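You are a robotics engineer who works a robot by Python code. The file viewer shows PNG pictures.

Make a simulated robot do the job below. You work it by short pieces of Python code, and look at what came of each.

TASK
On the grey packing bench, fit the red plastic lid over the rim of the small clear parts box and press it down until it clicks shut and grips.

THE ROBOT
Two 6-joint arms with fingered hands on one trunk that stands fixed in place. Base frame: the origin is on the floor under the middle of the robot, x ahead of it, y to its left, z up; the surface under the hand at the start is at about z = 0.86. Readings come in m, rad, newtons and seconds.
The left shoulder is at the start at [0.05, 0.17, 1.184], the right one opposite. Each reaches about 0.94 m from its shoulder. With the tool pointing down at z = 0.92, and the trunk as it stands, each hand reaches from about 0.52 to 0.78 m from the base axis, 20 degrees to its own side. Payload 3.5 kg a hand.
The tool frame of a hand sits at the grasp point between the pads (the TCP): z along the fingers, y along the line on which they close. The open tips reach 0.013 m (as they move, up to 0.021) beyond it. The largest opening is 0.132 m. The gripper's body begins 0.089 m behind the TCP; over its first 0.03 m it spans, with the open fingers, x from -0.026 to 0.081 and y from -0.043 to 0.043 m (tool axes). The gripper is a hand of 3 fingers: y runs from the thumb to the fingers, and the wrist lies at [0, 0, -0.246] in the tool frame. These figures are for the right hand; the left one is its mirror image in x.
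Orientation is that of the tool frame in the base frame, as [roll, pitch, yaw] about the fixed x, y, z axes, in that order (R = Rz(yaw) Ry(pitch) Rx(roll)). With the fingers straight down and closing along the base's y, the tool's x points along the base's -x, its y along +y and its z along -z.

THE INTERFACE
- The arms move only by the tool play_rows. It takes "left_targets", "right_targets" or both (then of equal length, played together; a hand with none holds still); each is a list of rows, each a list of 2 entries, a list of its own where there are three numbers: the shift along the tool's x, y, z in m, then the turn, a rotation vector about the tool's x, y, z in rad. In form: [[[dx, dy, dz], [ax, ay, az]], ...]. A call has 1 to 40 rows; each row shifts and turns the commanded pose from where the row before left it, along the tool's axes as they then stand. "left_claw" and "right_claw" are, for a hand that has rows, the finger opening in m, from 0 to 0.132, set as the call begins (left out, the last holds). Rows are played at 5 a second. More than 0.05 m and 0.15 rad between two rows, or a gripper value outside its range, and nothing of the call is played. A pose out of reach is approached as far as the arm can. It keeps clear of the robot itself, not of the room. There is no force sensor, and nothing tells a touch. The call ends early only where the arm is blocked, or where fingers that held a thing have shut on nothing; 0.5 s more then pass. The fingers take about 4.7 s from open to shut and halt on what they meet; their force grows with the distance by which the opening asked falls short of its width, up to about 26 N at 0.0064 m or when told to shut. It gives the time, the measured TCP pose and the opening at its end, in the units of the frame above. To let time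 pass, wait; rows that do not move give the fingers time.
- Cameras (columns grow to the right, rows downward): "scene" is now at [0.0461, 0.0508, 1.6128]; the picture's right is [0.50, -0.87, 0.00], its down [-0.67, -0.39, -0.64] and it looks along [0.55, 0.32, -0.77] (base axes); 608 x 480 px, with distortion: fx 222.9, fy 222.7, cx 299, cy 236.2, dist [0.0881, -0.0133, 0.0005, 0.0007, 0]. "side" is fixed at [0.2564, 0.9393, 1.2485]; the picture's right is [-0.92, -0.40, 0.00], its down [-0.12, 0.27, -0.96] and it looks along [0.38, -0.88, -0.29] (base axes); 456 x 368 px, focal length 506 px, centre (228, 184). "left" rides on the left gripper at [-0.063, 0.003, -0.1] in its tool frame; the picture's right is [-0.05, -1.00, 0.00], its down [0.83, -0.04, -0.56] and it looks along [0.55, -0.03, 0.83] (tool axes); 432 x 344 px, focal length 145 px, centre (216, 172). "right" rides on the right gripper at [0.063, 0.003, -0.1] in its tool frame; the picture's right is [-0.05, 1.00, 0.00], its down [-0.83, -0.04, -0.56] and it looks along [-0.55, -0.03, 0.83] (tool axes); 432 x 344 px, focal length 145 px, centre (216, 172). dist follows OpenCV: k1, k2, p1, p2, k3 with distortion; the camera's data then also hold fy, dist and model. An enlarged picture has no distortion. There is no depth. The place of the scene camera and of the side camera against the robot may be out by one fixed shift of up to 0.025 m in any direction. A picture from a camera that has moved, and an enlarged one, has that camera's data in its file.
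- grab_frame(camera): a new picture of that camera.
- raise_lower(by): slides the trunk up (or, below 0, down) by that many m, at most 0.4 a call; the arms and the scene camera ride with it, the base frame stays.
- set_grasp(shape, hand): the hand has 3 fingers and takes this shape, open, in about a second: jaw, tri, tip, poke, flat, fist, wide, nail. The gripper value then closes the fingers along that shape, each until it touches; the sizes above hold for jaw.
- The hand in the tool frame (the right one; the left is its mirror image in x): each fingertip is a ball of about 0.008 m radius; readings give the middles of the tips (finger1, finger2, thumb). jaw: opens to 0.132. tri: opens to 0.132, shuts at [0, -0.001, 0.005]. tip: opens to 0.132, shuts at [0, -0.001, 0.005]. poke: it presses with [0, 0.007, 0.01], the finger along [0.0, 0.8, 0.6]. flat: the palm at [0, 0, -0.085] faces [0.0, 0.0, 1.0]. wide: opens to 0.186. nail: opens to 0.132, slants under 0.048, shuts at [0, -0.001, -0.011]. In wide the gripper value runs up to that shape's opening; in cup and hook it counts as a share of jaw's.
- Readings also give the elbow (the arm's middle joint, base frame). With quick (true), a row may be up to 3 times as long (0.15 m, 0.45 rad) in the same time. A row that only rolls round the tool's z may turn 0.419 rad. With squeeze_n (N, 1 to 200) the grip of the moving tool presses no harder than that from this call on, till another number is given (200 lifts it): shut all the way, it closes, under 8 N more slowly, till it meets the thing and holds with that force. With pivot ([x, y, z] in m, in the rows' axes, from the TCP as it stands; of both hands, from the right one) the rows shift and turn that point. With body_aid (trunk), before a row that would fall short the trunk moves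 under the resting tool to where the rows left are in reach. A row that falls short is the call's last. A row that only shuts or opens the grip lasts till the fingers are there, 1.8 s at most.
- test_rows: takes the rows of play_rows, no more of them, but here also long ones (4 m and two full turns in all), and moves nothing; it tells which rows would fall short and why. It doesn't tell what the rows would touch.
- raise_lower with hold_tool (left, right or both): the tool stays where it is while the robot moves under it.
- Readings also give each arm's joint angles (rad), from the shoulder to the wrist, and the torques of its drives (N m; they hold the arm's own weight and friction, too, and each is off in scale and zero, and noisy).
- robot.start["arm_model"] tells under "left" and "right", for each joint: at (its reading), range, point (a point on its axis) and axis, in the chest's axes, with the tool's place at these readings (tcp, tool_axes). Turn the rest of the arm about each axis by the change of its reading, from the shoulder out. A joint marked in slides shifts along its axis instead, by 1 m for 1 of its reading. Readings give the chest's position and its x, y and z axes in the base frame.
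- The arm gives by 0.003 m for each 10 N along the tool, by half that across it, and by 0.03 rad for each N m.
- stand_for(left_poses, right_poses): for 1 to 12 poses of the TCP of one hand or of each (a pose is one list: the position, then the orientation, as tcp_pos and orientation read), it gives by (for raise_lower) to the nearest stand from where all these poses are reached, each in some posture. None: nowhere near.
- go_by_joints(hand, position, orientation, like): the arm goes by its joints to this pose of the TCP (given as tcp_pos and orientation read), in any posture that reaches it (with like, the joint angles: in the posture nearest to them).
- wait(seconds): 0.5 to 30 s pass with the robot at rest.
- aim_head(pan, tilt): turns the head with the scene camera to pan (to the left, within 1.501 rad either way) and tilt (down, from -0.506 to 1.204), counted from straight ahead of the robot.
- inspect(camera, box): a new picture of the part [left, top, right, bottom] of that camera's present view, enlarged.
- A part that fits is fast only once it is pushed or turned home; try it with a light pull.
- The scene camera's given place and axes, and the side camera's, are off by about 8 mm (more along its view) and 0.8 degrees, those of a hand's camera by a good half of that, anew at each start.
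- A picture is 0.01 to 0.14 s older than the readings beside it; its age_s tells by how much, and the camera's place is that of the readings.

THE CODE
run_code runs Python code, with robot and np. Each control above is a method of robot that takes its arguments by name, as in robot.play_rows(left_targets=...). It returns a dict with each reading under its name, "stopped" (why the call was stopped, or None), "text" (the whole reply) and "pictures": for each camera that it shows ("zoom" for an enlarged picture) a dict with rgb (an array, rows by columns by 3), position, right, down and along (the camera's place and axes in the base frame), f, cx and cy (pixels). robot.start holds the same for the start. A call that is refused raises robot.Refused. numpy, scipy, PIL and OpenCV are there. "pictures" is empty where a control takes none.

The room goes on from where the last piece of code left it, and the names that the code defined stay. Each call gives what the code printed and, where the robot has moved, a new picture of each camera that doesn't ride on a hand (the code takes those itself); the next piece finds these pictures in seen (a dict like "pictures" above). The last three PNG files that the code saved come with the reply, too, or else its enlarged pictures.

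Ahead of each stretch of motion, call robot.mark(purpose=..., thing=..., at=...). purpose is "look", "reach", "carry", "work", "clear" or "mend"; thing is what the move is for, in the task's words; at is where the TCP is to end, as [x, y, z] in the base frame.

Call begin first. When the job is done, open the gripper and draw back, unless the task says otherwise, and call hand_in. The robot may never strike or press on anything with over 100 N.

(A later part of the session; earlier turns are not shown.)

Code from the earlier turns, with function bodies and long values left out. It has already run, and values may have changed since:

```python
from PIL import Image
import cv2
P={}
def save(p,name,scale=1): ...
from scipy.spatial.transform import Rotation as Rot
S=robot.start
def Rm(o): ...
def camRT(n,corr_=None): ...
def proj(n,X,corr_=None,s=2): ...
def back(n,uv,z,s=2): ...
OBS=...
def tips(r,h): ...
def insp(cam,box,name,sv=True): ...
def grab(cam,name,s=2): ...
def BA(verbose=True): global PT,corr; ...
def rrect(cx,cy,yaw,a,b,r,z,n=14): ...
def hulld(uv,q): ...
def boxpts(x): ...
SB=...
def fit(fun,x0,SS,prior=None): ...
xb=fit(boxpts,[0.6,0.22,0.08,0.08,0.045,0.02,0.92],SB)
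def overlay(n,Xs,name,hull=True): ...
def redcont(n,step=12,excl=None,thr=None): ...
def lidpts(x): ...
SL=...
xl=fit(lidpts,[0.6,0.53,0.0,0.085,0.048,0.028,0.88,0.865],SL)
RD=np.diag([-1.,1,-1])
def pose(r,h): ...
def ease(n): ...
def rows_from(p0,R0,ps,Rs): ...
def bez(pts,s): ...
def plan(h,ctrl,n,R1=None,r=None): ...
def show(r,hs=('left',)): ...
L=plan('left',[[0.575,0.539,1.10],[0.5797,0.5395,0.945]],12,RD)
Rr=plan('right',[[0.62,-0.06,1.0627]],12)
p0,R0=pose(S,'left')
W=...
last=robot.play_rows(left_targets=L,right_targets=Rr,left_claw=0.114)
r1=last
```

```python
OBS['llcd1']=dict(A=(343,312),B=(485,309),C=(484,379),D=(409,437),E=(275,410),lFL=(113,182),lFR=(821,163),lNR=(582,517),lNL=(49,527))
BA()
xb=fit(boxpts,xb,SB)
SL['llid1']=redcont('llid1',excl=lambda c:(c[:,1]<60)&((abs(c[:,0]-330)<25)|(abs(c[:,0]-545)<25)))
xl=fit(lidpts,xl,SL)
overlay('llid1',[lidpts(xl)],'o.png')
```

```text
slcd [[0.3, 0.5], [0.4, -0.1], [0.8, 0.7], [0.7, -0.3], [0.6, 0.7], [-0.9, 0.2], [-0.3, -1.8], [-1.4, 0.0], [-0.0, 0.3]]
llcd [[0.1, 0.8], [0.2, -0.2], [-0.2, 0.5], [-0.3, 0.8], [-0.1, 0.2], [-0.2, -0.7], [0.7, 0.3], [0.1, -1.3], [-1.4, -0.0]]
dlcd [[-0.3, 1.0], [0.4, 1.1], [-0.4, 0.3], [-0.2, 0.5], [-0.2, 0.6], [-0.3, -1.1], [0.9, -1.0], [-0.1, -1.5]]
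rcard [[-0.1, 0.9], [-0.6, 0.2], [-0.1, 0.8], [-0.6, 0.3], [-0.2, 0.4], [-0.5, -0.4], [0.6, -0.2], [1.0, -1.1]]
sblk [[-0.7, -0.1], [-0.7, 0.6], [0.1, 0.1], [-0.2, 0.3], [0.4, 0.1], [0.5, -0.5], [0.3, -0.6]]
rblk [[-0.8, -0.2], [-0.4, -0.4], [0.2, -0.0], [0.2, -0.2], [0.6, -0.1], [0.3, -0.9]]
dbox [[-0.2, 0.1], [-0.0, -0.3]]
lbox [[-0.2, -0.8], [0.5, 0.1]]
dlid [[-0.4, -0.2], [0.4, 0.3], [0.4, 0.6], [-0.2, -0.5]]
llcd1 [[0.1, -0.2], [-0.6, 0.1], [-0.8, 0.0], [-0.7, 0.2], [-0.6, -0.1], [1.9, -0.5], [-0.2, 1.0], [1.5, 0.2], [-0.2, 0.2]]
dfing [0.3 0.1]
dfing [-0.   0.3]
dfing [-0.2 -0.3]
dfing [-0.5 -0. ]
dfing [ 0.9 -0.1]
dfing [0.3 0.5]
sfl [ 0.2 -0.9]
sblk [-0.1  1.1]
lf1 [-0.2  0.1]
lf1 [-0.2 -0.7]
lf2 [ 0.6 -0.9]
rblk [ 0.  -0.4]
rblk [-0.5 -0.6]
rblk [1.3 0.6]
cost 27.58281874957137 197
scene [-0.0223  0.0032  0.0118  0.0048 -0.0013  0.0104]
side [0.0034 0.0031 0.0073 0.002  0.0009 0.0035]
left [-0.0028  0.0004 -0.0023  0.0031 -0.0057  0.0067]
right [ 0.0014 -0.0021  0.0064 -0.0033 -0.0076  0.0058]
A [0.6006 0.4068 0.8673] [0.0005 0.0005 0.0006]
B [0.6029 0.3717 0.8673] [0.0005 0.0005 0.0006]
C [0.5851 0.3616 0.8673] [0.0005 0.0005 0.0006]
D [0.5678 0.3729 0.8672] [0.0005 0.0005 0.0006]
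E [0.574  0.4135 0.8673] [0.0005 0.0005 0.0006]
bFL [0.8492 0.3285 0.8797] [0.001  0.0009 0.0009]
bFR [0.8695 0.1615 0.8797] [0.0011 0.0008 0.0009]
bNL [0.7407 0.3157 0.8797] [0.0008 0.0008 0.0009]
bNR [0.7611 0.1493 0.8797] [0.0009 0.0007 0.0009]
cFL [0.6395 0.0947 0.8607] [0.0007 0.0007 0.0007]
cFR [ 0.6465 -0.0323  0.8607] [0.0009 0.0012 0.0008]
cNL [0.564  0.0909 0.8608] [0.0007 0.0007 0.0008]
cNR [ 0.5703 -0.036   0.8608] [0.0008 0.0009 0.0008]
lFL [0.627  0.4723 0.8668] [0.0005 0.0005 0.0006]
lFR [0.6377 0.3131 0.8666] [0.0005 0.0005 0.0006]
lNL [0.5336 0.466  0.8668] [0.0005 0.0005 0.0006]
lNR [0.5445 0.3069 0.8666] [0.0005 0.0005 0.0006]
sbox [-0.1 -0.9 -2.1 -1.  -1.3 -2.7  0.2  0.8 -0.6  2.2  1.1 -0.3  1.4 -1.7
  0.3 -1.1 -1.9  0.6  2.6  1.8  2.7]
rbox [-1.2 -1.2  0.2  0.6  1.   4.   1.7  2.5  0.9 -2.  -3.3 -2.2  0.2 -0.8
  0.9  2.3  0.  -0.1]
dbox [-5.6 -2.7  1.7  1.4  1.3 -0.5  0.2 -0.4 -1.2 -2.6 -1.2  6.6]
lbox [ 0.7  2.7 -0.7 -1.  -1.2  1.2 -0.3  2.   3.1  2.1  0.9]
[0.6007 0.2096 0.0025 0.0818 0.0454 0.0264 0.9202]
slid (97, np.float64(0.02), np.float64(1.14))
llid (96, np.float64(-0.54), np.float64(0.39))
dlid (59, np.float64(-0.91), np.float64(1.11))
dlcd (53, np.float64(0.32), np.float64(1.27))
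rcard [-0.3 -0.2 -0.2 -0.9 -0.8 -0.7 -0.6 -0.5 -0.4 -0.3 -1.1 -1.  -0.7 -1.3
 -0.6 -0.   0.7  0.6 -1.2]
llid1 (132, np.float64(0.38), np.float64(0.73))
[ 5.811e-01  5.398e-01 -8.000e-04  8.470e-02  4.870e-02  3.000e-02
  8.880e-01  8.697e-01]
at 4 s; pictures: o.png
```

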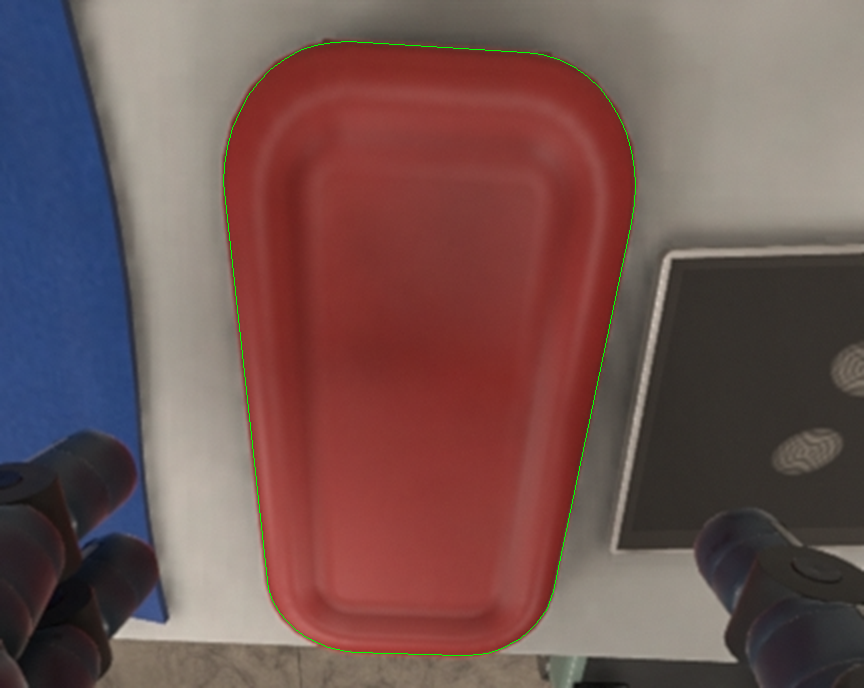

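```python
robot.mark(purpose='reach',thing='red plastic lid',at=[0.581,0.540,0.883])
last=robot.play_rows(left_targets=plan('left',[[0.581,0.540,0.92],[0.581,0.540,0.883]],6,RD))
show(last); print(tips(last,'left'))
insp('left',[70,0,370,240],'l2')
overlay('l2',[lidpts(xl)],'l2.png')
```

```text
t 5.4 stopped None chest [0.0012, -0.0005, 1.1835]
left tcp_pos [0.5829, 0.5406, 0.8798]
left orientation [-3.139, -0.003, 3.141]
left finger_gap 0.1119
left fingertips [[-0.0114, 0.0659, 0.0044], [0.0121, 0.0651, 0.0056], [-0.0003, -0.0658, 0.0042]]
left joint angles [0.607, 1.484, 0.0, 0.232, 0.0, -1.487, 0.963]
left joint torques [-0.83, 14.02, 0.27, -3.35, -0.31, 0.11, 0.28]
[[0.59432528 0.60648161 0.87519498]
 [0.57082132 0.60569243 0.87406756]
 [0.58314891 0.47478917 0.87576973]]
at 5 s; pictures: scene, side, l2.png
```

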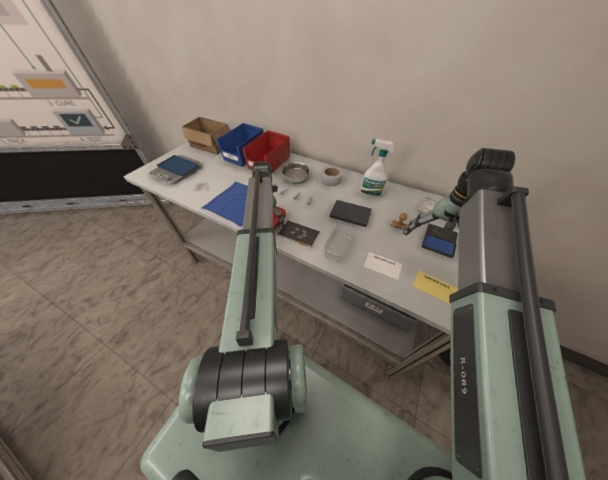

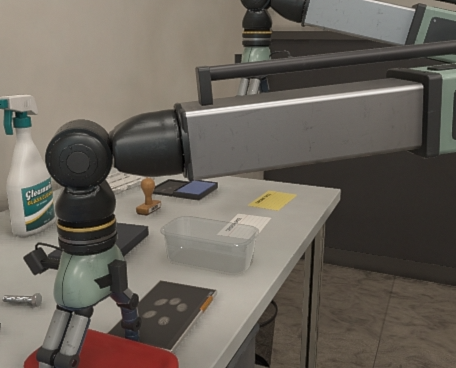

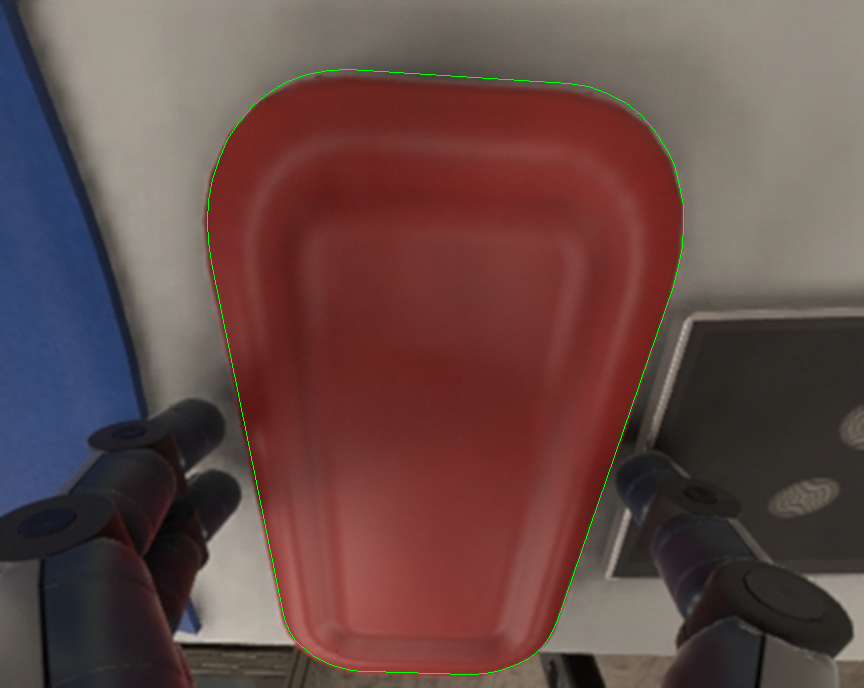

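```python
def integ(c,rows):
    p,R=c
    for d,w in rows: p=p+R@np.array(d); R=R@Rot.from_rotvec(w).as_matrix()
    return p,R
rows2=plan('left',[[0.581,0.540,0.92],[0.581,0.540,0.883]],6,RD,r=r1)
cmd=integ(integ(pose(S,'left'),L),rows2)
print(cmd[0],Rot.from_matrix(cmd[1]).as_euler('xyz'))
def go(ctrl,n,R1=None,extra=0,lin=False,**kw):
    global cmd,last
    p0,R0=cmd; R1=R0 if R1 is None else R1
    w=Rot.from_matrix(R0.T@R1).as_rotvec(); ss=np.arange(1,n+1)/n if lin else ease(n)
    rows=rows_from(p0,R0,[bez([p0]+list(ctrl),s) for s in ss],[R0@Rot.from_rotvec(w*s).as_matrix() for s in ss])+[[[0,0,0],[0,0,0]]]*extra
    last=robot.play_rows(left_targets=rows,**kw); cmd=integ(cmd,rows)
    print('cmd',cmd[0].round(4)); show(last); return last
robot.mark(purpose='reach',thing='red plastic lid',at=[0.581,0.540,0.8825])
go([[0.5803,0.5406,0.8822]],2,RD,extra=4,left_claw=0.0)
print(last['text'])
insp('left',[70,0,370,240],'l3')
overlay('l3',[lidpts(xl)],'l3.png')
```

```text
[0.58167234 0.54142682 0.87949071] [-3.13899681e+00 -1.99586154e-03  3.13999482e+00]
cmd [0.5803 0.5406 0.8822]
t 7.2 stopped None chest [0.0012, -0.0005, 1.1835]
left tcp_pos [0.5812, 0.5396, 0.885]
left orientation [-3.142, 0.001, 3.14]
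left finger_gap 0.0855
left fingertips [[-0.0126, 0.0489, 0.0048], [0.0116, 0.0493, 0.0048], [0.0008, -0.0583, 0.0043]]
left joint angles [0.606, 1.489, 0.0, 0.227, 0.0, -1.487, 0.963]
left joint torques [-0.46, 13.57, 0.34, -2.67, -0.21, 0.15, 0.22]
time_s: 7.2
left_tcp_pos: [0.5812, 0.5396, 0.885]
left_orientation: [-3.142, 0.001, 3.14]
left_finger_gap: 0.0855
left_shape: jaw
left_fingertips: [[-0.0126, 0.0489, 0.0048], [0.0116, 0.0493, 0.0048], [0.0008, -0.0583, 0.0043]]
left_joint angles: [0.606, 1.489, 0.0, 0.227, 0.0, -1.487, 0.963]
left_joint torques: [-0.46, 13.57, 0.34, -2.67, -0.21, 0.15, 0.22]
left_elbow: [0.4996, 0.4779, 1.1403]
right_tcp_pos: [0.6197, -0.0602, 1.0637]
right_orientation: [-3.14, 0.0, -3.141]
right_finger_gap: 0.1318
right_shape: jaw
right_fingertips: [[0.0126, 0.0735, 0.0048], [-0.0115, 0.0743, 0.0046], [0.0004, -0.0756, 0.0044]]
right_joint angles: [-0.188, 1.785, 0.0, 0.173, 0.0, -1.785, -1.382]
right_joint torques: [0.27, 14.27, -0.92, 6.11, -0.09, 0.12, 0.08]
right_elbow: [0.5238, -0.0811, 1.2918]
left joints allow a turn about the tool's z of: [3.84, -1.92]
trunk travel left (down, up): [-0.669, 0.041]
chest position: [0.0012, -0.0005, 1.1835]
chest axes: [[1.0, 0.0, -0.0002], [0.0, 1.0, -0.0006], [0.0002, 0.0006, 1.0]]
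head pan, tilt: [0.524, 0.881]
at 7 s; pictures: scene, side, l3.png
```

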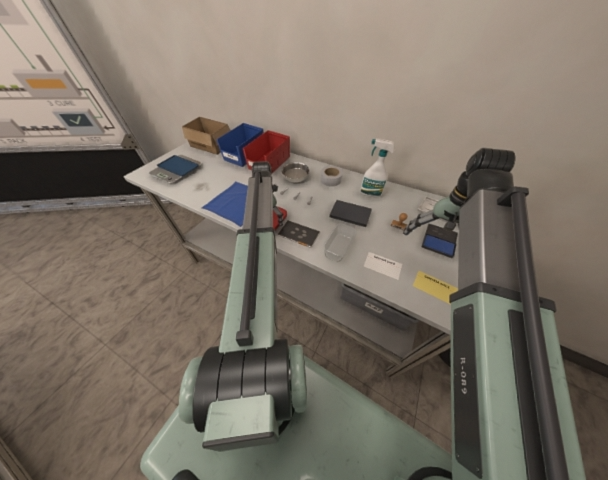

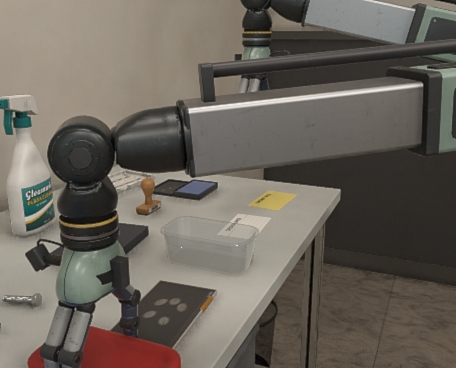

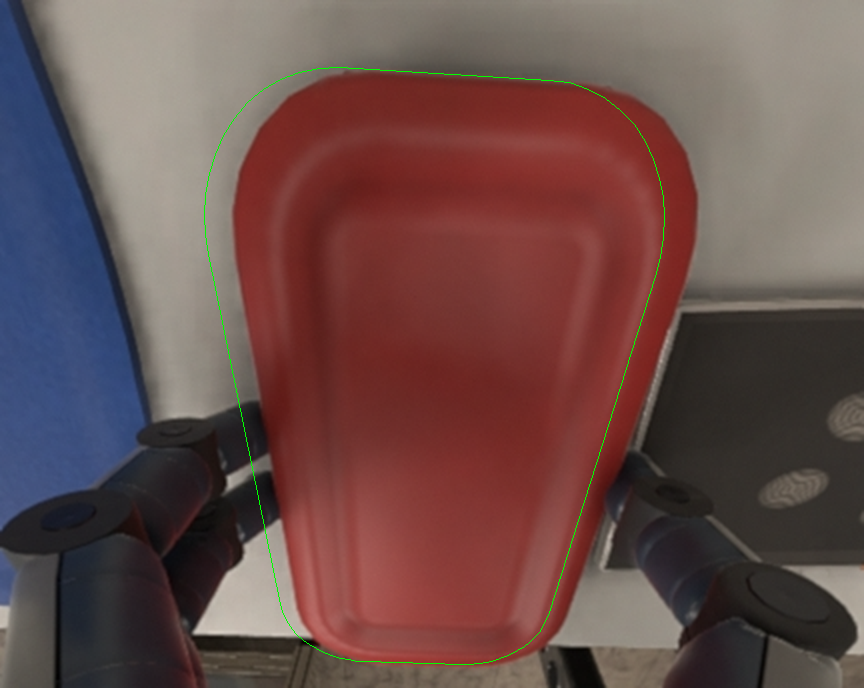

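```python
LID0=lidpts(np.r_[0,0,0,xl[3:6],0,xl[7]-xl[6]])  # origin at top centre
def lid6(x): return LID0@Rot.from_euler('xyz',x[3:6]).as_matrix().T+x[:3]
insp('side',[10,270,230,368],'d3')
def hullonly(c,tol=2.0):
    return c[hulld(c,c)>-tol]
c2=hullonly(redcont('l2',step=1))[::10]; c3=hullonly(redcont('l3',step=1))[::10]
x2=fit(lid6,[0.581,0.54,0.888,0,0,0],{'l2':c2})
x3=fit(lid6,[0.581,0.54,0.888,0,0,0],{'l3':c3})
overlay('l3',[lid6(x3)],'l3.png');overlay('d3',[lid6(x3)],'d3.png')
print(P['l3']['position'],P['l2']['position'])
```

```text
l2 (165, np.float64(0.01), np.float64(0.9))
[ 5.799e-01  5.399e-01  8.884e-01  9.800e-03 -8.500e-03 -6.000e-04]
l3 (147, np.float64(0.05), np.float64(1.04))
[ 0.5803  0.5336  0.8888  0.0011 -0.0087 -0.0026]
[0.6435 0.5402 0.9846] [0.6451 0.5427 0.9803]
at 7 s; pictures: l3.png, d3.png
```

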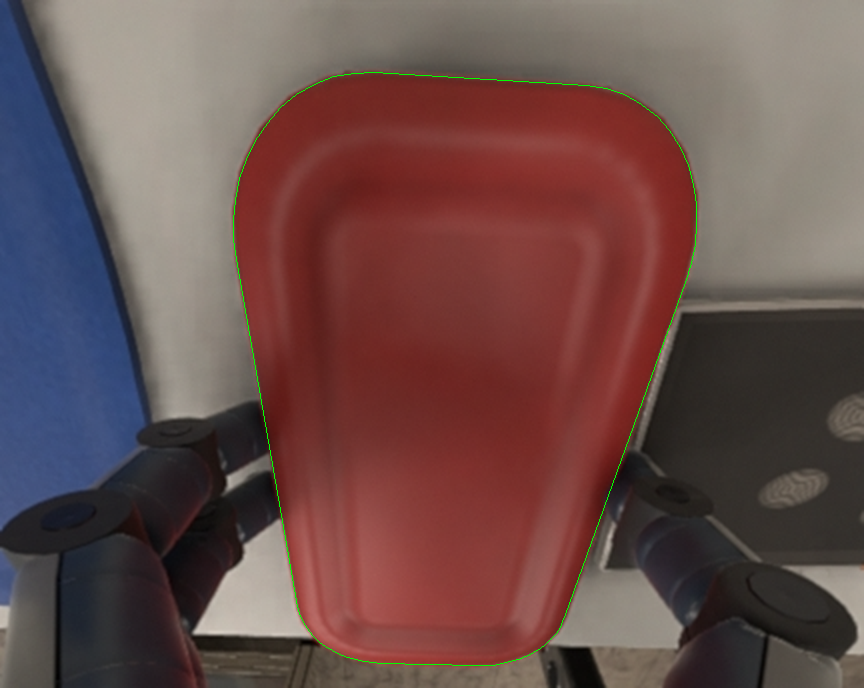

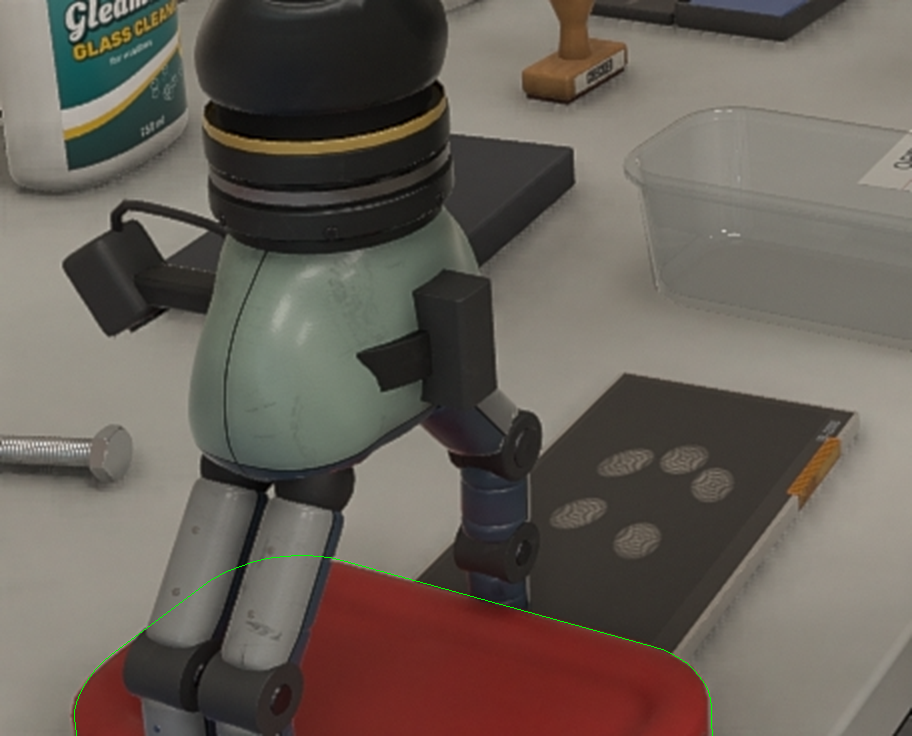

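```python
r3=last
robot.mark(purpose='carry',thing='red plastic lid',at=[0.601,0.216,0.925])
go([[0.5803,0.5406,1.0],[0.6005,0.2162,1.03],[0.6005,0.2162,0.954]],17,RD)
insp('left',[70,0,370,240],'l4')
insp('side',[145,180,275,285],'d4')
insp('scene',[305,205,385,268],'s4')
```

```text
cmd [0.6005 0.2162 0.954 ]
t 11.0 stopped None chest [0.0003, 0.0003, 1.184]
left tcp_pos [0.6009, 0.2141, 0.9575]
left orientation [3.14, 0.001, 3.14]
left finger_gap 0.0846
left fingertips [[-0.0126, 0.0489, 0.0048], [0.0116, 0.0493, 0.0048], [0.0008, -0.0583, 0.0043]]
left joint angles [0.079, 1.607, 0.0, 0.133, -0.002, -1.604, 1.492]
left joint torques [-0.56, 11.1, 0.28, 0.09, -0.2, 0.24, 0.22]
at 11 s; pictures: scene, side, l4.png, d4.png, s4.png
```

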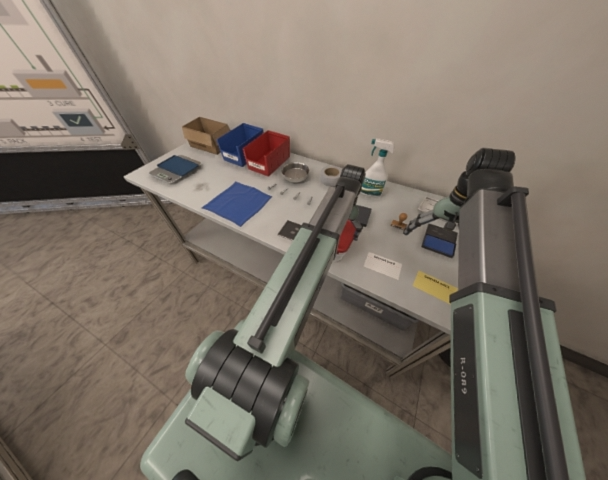

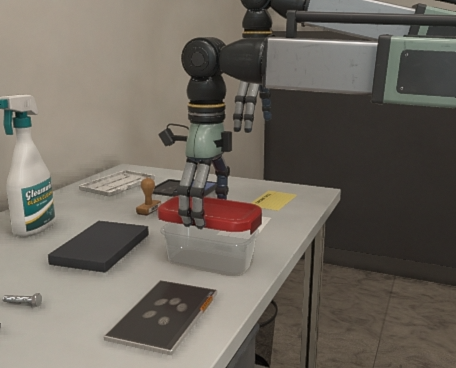

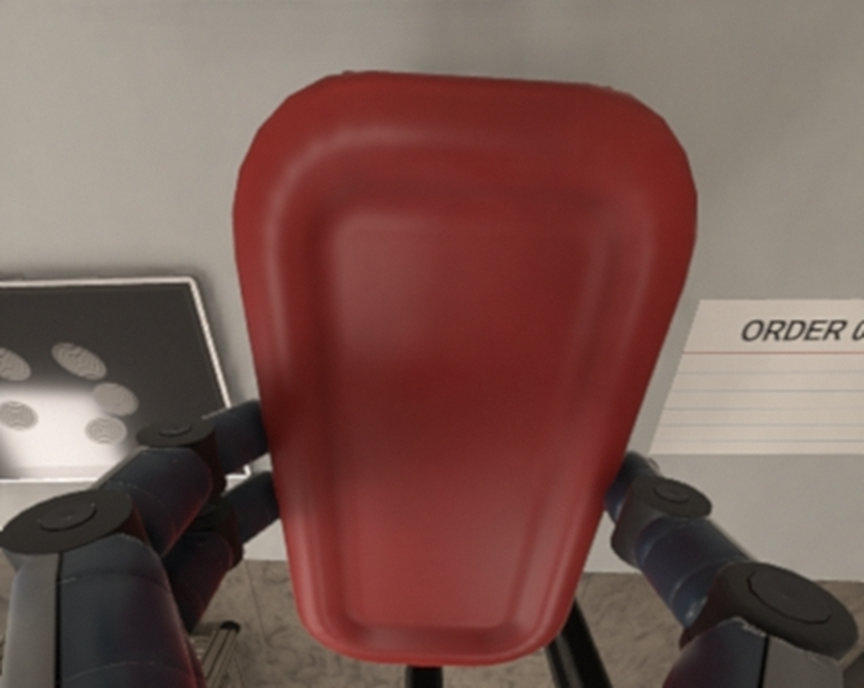

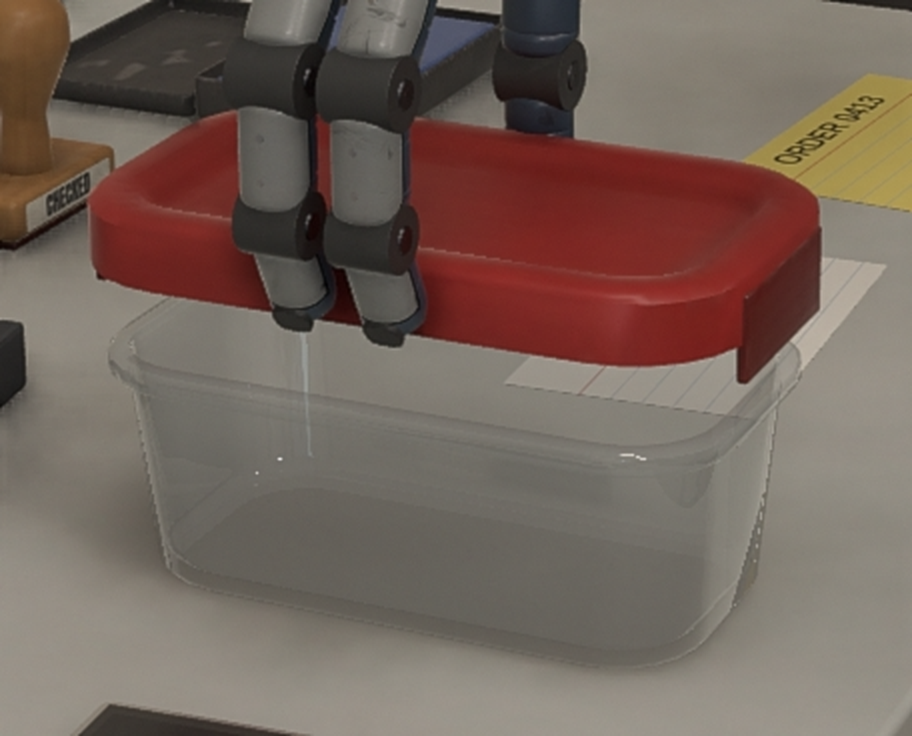

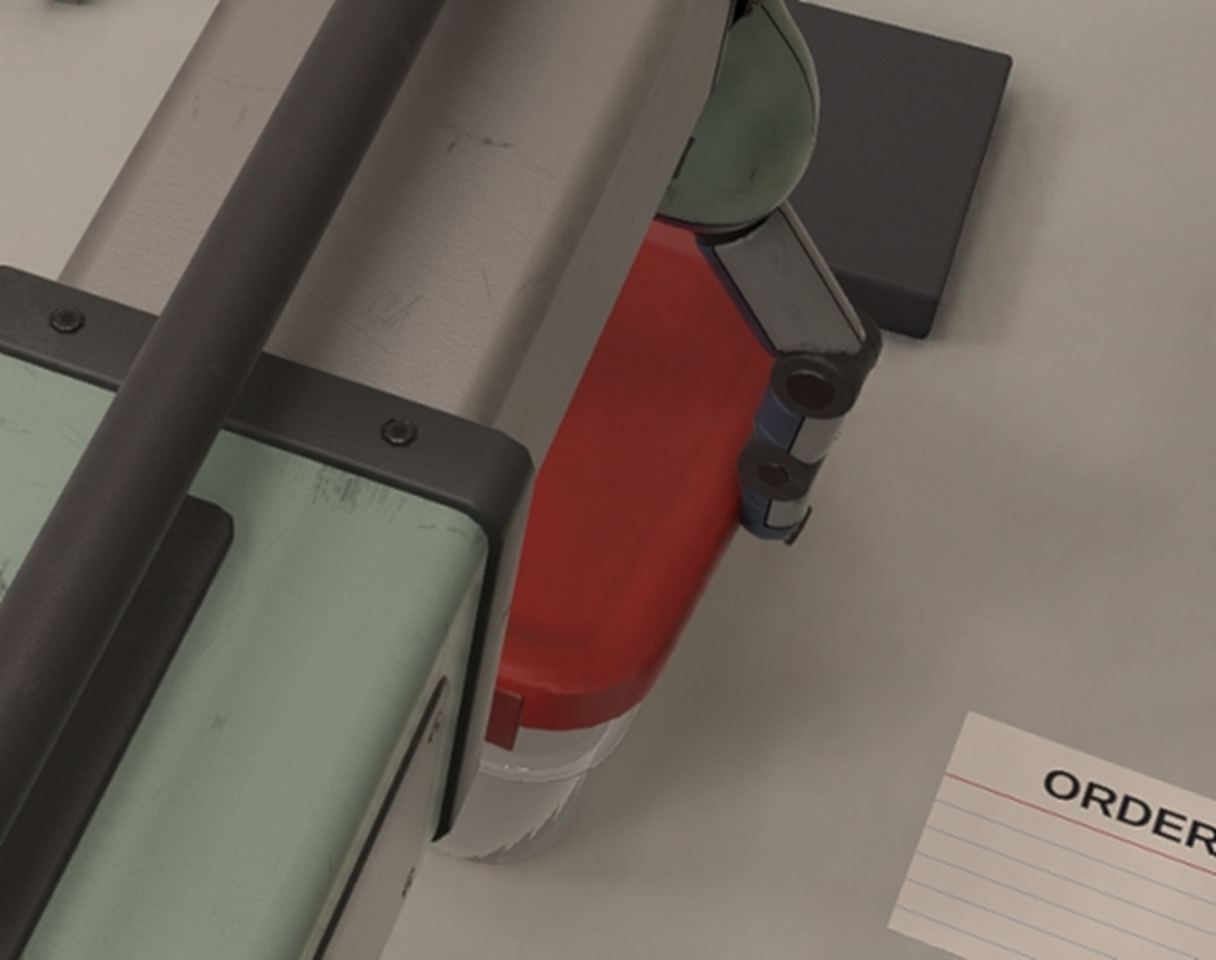

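```python
insp('right',[260,0,432,170],'r4')
def cont(n,excl=None,tol=2.0,st=8):
    c=redcont(n,step=1,excl=excl); return hullonly(c,tol)[::st]
def allred(n):
    im=Image.fromarray(P[n]['rgb'].astype(np.uint8)); im=np.asarray(im.resize((im.width*2,im.height*2),Image.BICUBIC)).astype(float)
    m=((im[...,0]-im[...,1])>0.42*im[...,0])&(im[...,0]>45)
    m=cv2.morphologyEx(m.astype(np.uint8),cv2.MORPH_OPEN,np.ones((3,3)))
    cs,_=cv2.findContours(m,cv2.RETR_EXTERNAL,cv2.CHAIN_APPROX_NONE)
    c=np.vstack([k[:,0,:] for k in cs if cv2.contourArea(k)>1500])+0.5
    H,W=m.shape
    return c[(c[:,0]>4)&(c[:,0]<W-4)&(c[:,1]>4)&(c[:,1]<H-4)]
def near(n,x,tol,st=6):
    c=allred(n); return c[abs(hulld(proj(n,lid6(x)),c))<tol][::st]
x4l=fit(lid6,[0.6,0.208,0.961,0,0,0],{'l4':cont('l4')})
x4=x4l
for tol in (12,6,4):
    x4=fit(lid6,x4,{n:near(n,x4,tol) for n in ['d4','s4','r4']})
for n in ['d4','s4','r4']: overlay(n,[lid6(x4),boxpts(xb)],'o_'+n+'.png')
print(P['s4']['position'],P['s4']['along'],P['l4']['position'],proj('s4',PT['cFL']),proj('s4',PT['cNL']),proj('s4',PT['bFR']))
```

```text
l4 (159, np.float64(0.12), np.float64(1.18))
[ 0.5999  0.2101  0.9624 -0.004  -0.0051 -0.0017]
d4 (214, np.float64(-0.41), np.float64(2.39))
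s4 (62, np.float64(-1.65), np.float64(3.33))
r4 (136, np.float64(0.51), np.float64(3.92))
[ 0.6005  0.2091  0.9614  0.0132  0.0011 -0.0079]
d4 (207, np.float64(-0.47), np.float64(1.64))
s4 (55, np.float64(-1.21), np.float64(1.39))
r4 (128, np.float64(0.79), np.float64(2.78))
[ 0.6005  0.209   0.9613  0.0126  0.0022 -0.0098]
d4 (194, np.float64(-0.17), np.float64(1.27))
s4 (53, np.float64(-1.1), np.float64(0.95))
r4 (102, np.float64(0.3), np.float64(2.04))
[ 0.6004  0.2091  0.9613  0.0136  0.0023 -0.0076]
[0.0464 0.0499 1.6128] [ 0.5512  0.3181 -0.7713] [0.663  0.2164 1.0584] [[968.99513822 712.01202558]] [[888.31327804 928.10653183]] [[1013.68709279   57.73698226]]
at 11 s; pictures: o_d4.png, o_s4.png, o_r4.png
```

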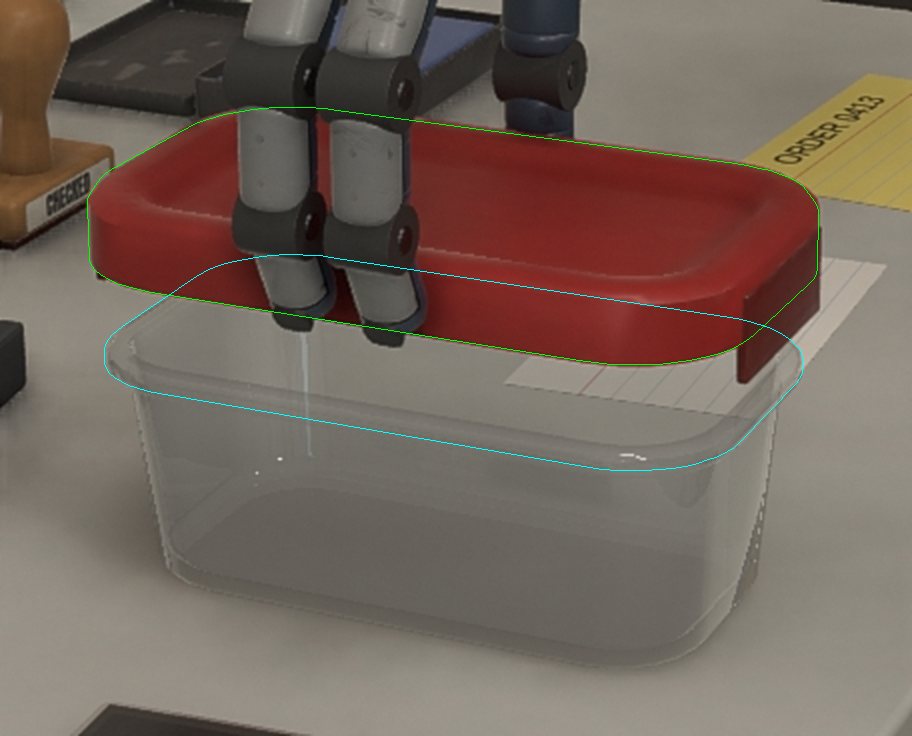

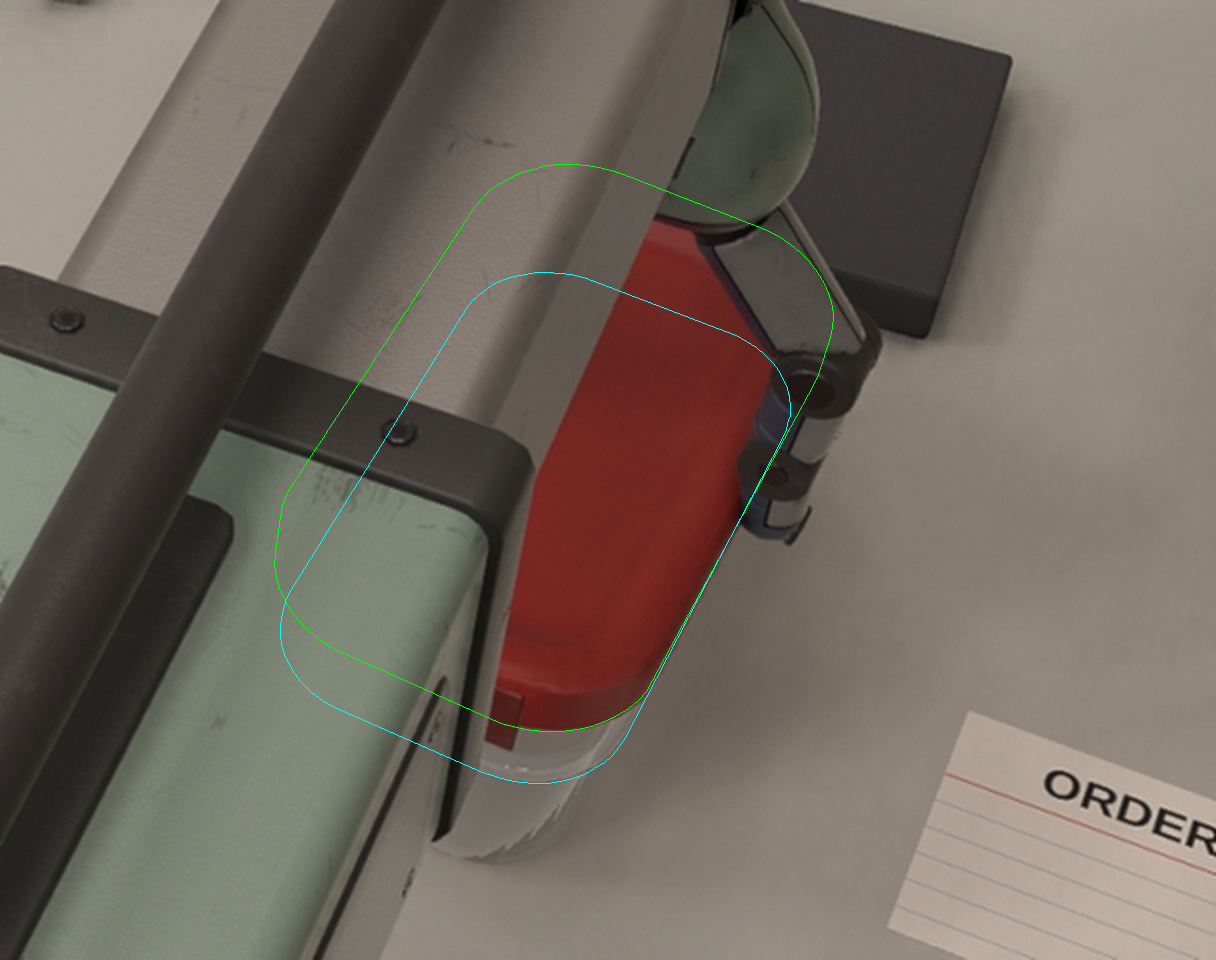

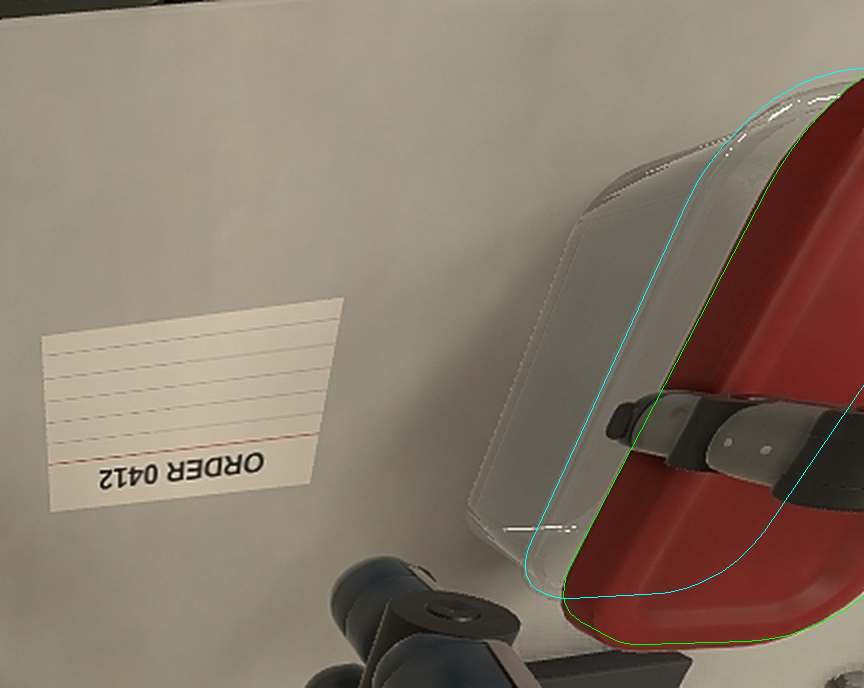

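```python
x4b=x4
for tol in (6,4):
    x4b=fit(lid6,x4b,{n:near(n,x4b,tol) for n in ['d4','s4']})
xb2=fit(boxpts,xb,{n:SB[n] for n in ['sbox','dbox']})
print(proj('l4',PT['cFL']),proj('l4',PT['cNL']),proj('l4',PT['lFR']),proj('l4',PT['B']))
rr=robot.grab_frame(camera='side'); print(rr['text'])
```

```text
d4 (207, np.float64(-0.31), np.float64(1.27))
s4 (55, np.float64(-0.58), np.float64(1.84))
[ 0.6001  0.209   0.9613  0.0124  0.0056 -0.018 ]
d4 (205, np.float64(-0.29), np.float64(1.24))
s4 (53, np.float64(-0.5), np.float64(1.49))
[ 0.6002  0.2089  0.9613  0.0127  0.0061 -0.0197]
sbox [-0.1  0.3 -0.3  0.6  0.1 -1.4  1.1  1.2 -1.1  0.3  0.3 -0.   2.1 -0.6
  0.7 -0.9 -1.6  0.6  1.9  0.5  1. ]
dbox [-5.5 -3.8  0.6  1.4  1.4 -0.3  0.6  0.1 -1.  -3.7 -0.3  6.7]
[0.6006 0.2094 0.001  0.0823 0.0451 0.0271 0.9202]
[[703.02825716 298.81058665]] [[651.69769446 452.02912992]] [[194.99801455 280.78119045]] [[ 84.9699817  359.10201714]]
taken
at 11 s; pictures: none, as the robot has not moved
```

```python
r4=last
robot.mark(purpose='carry',thing='red plastic lid',at=[0.601,0.215,0.928])
go([[0.6009,0.2166,0.945],[0.6009,0.2166,0.925]],6,RD)
def look(k,zguess):
    insp('left',[70,0,370,240],f'l{k}',False); insp('side',[145,180,275,285],f'd{k}',False); insp('scene',[305,205,385,268],f's{k}',False)
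    xa=fit(lid6,[0.6,0.209,zguess,0,0,0],{f'l{k}':cont(f'l{k}')}); x=xa
    for tol in (12,6,4):
        x=fit(lid6,x,{n:near(n,x,tol) for n in [f'd{k}',f's{k}']},prior=lambda x:(x[3:]-xa[3:])/0.003)
    for n in [f'l{k}',f's{k}',f'd{k}']: overlay(n,[lid6(x),boxpts(xb)],'o_'+n+'.png')
    return x
x5=look(5,0.932)
```

```text
cmd [0.6009 0.2166 0.925 ]
t 12.7 stopped None chest [0.0003, 0.0003, 1.184]
left tcp_pos [0.6004, 0.2145, 0.9285]
left orientation [3.14, 0.001, 3.14]
left finger_gap 0.0846
left fingertips [[-0.0126, 0.0489, 0.0048], [0.0116, 0.0493, 0.0048], [0.0008, -0.0583, 0.0043]]
left joint angles [0.08, 1.553, 0.0, 0.131, -0.002, -1.552, 1.491]
left joint torques [-0.67, 11.08, 0.23, -1.8, -0.2, 0.18, 0.25]
l5 (156, np.float64(0.09), np.float64(1.11))
[ 6.003e-01  2.104e-01  9.314e-01 -6.500e-03 -5.900e-03 -4.000e-04]
d5 (217, np.float64(-0.48), np.float64(2.52))
s5 (61, np.float64(-1.02), np.float64(3.34))
[ 0.5993  0.2098  0.932   0.0123  0.0022 -0.0107]
d5 (207, np.float64(-0.36), np.float64(1.45))
s5 (55, np.float64(-0.49), np.float64(1.8))
[ 0.5994  0.2096  0.9319  0.012   0.0036 -0.0154]
d5 (200, np.float64(-0.31), np.float64(1.07))
s5 (53, np.float64(-0.49), np.float64(1.43))
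[ 0.5994  0.2096  0.932   0.012   0.0038 -0.0155]
at 13 s; pictures: scene, side, o_l5.png, o_s5.png, o_d5.png
```

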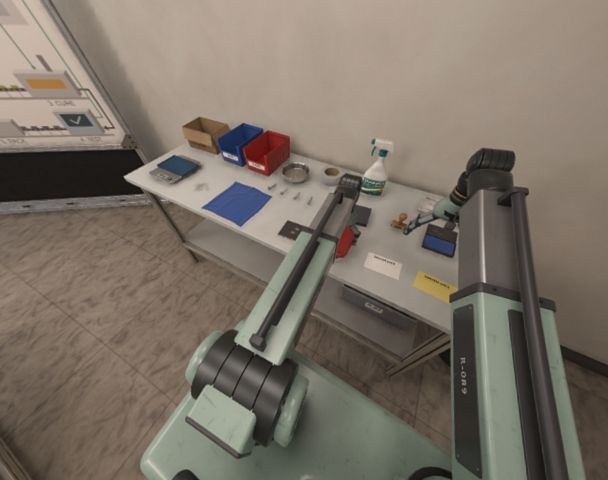

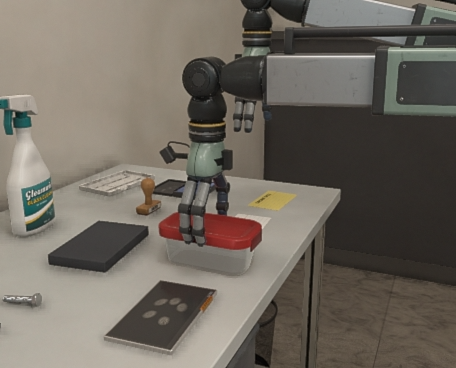

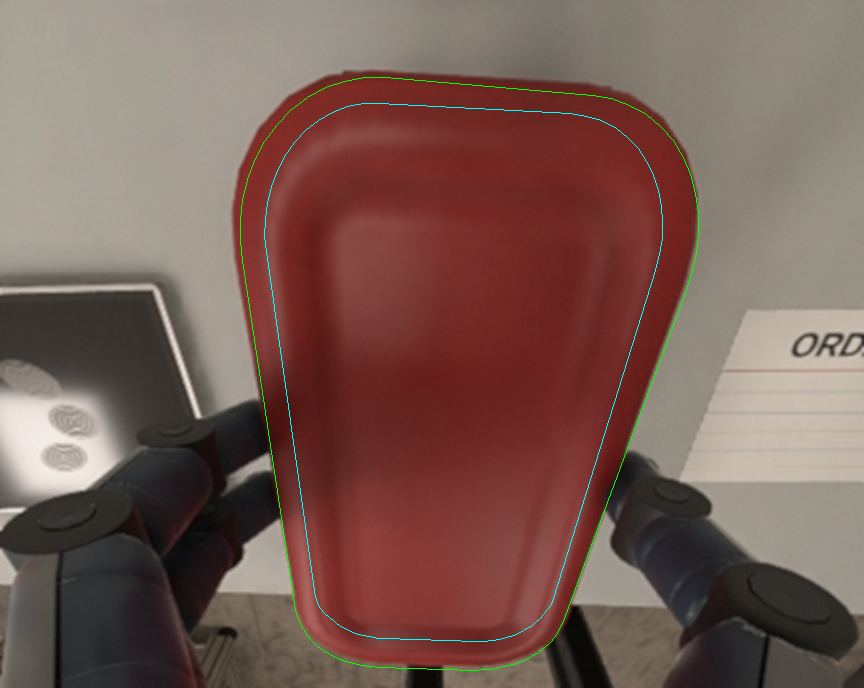

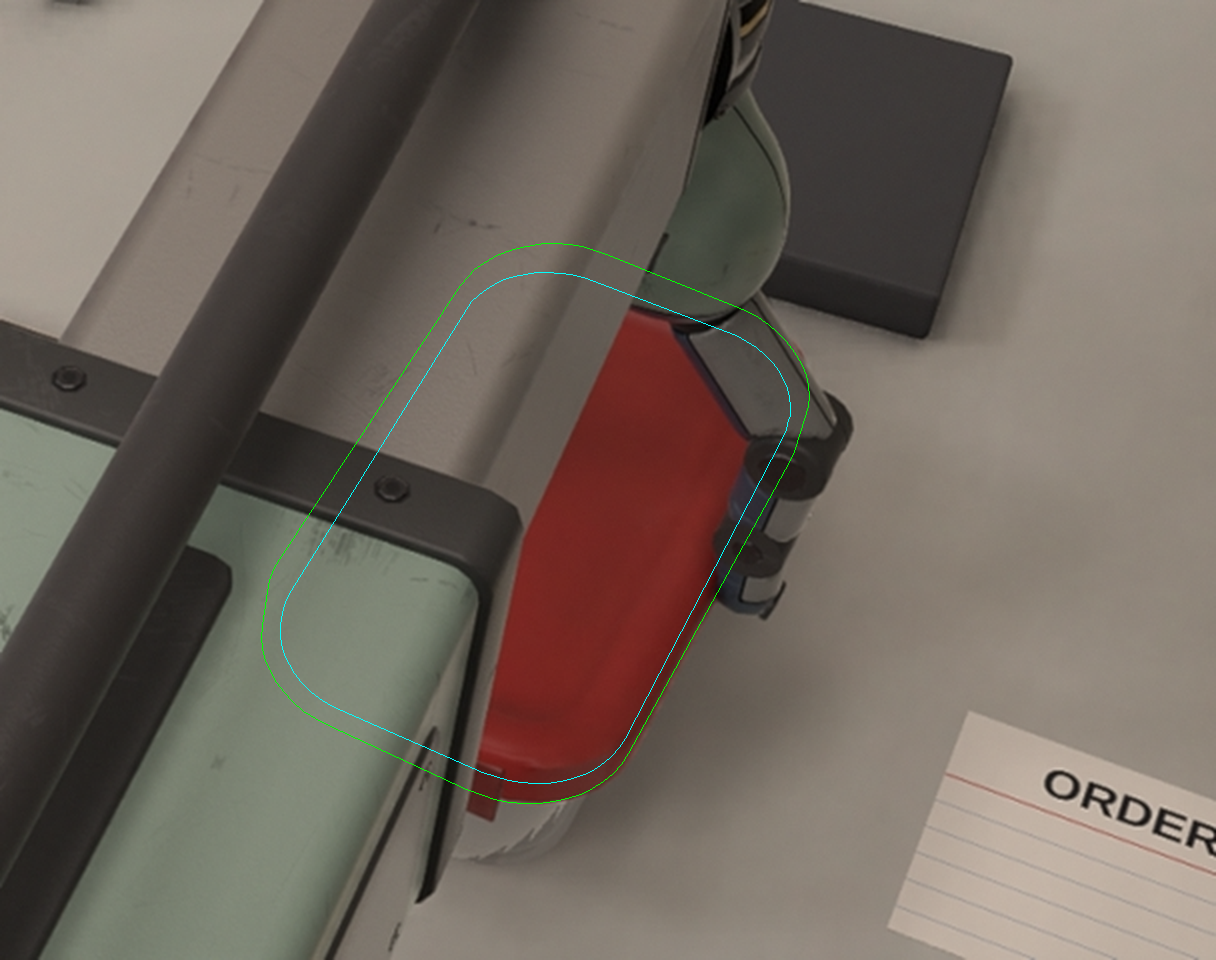

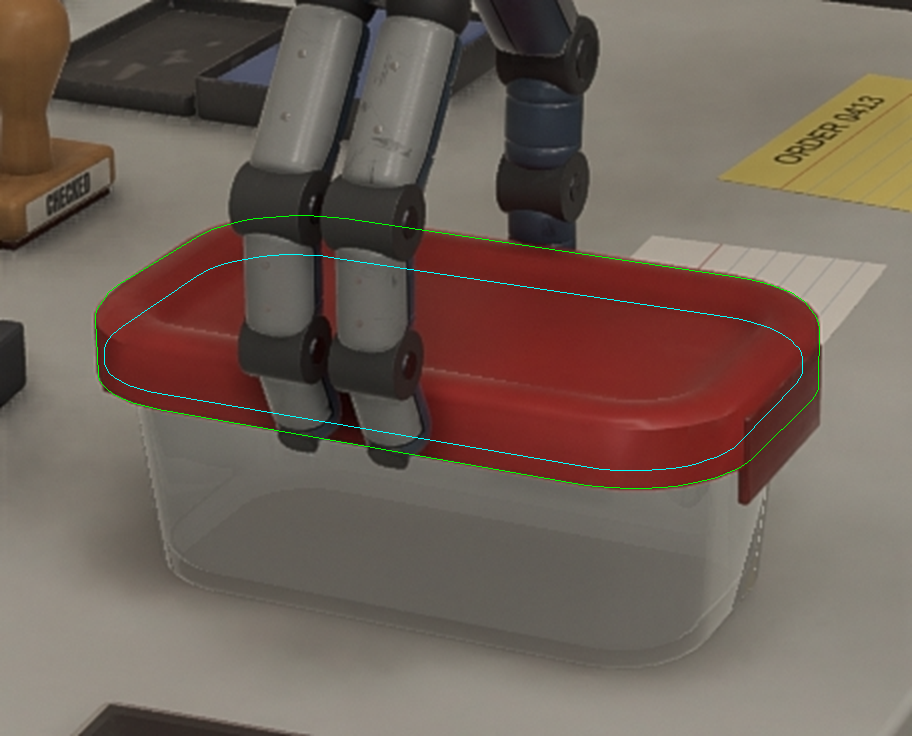

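```python
r5=last
robot.mark(purpose='work',thing='red plastic lid',at=[0.601,0.215,0.919])
go([[0.6016,0.2166,0.920],[0.6016,0.2166,0.914]],4,RD)
x6=look(6,0.926)
```

```text
cmd [0.6016 0.2166 0.914 ]
t 13.6 stopped None chest [-0.0016, 0.0007, 1.1841]
left tcp_pos [0.6012, 0.2149, 0.9242]
left orientation [3.136, 0.006, -3.14]
left finger_gap 0.0842
left fingertips [[-0.0126, 0.0489, 0.0048], [0.0116, 0.0493, 0.0048], [0.0008, -0.0583, 0.0043]]
left joint angles [0.079, 1.545, 0.0, 0.133, -0.003, -1.541, 1.492]
left joint torques [-0.99, 3.62, 0.23, -1.14, 0.09, 0.3, 0.23]
l6 (161, np.float64(0.1), np.float64(1.15))
[ 5.993e-01  2.107e-01  9.287e-01  4.000e-04 -4.500e-03 -1.100e-03]
d6 (219, np.float64(-0.2), np.float64(3.38))
s6 (62, np.float64(-0.76), np.float64(3.59))
[ 0.5994  0.2101  0.9293  0.0157  0.0034 -0.0061]
d6 (203, np.float64(-0.26), np.float64(1.37))
s6 (56, np.float64(-0.63), np.float64(1.99))
[ 0.5996  0.2099  0.9292  0.0153  0.0054 -0.0124]
d6 (198, np.float64(-0.28), np.float64(1.16))
s6 (53, np.float64(-0.55), np.float64(1.64))
[ 0.5997  0.2098  0.9292  0.0153  0.0058 -0.0138]
at 14 s; pictures: scene, side, o_l6.png, o_s6.png, o_d6.png
```

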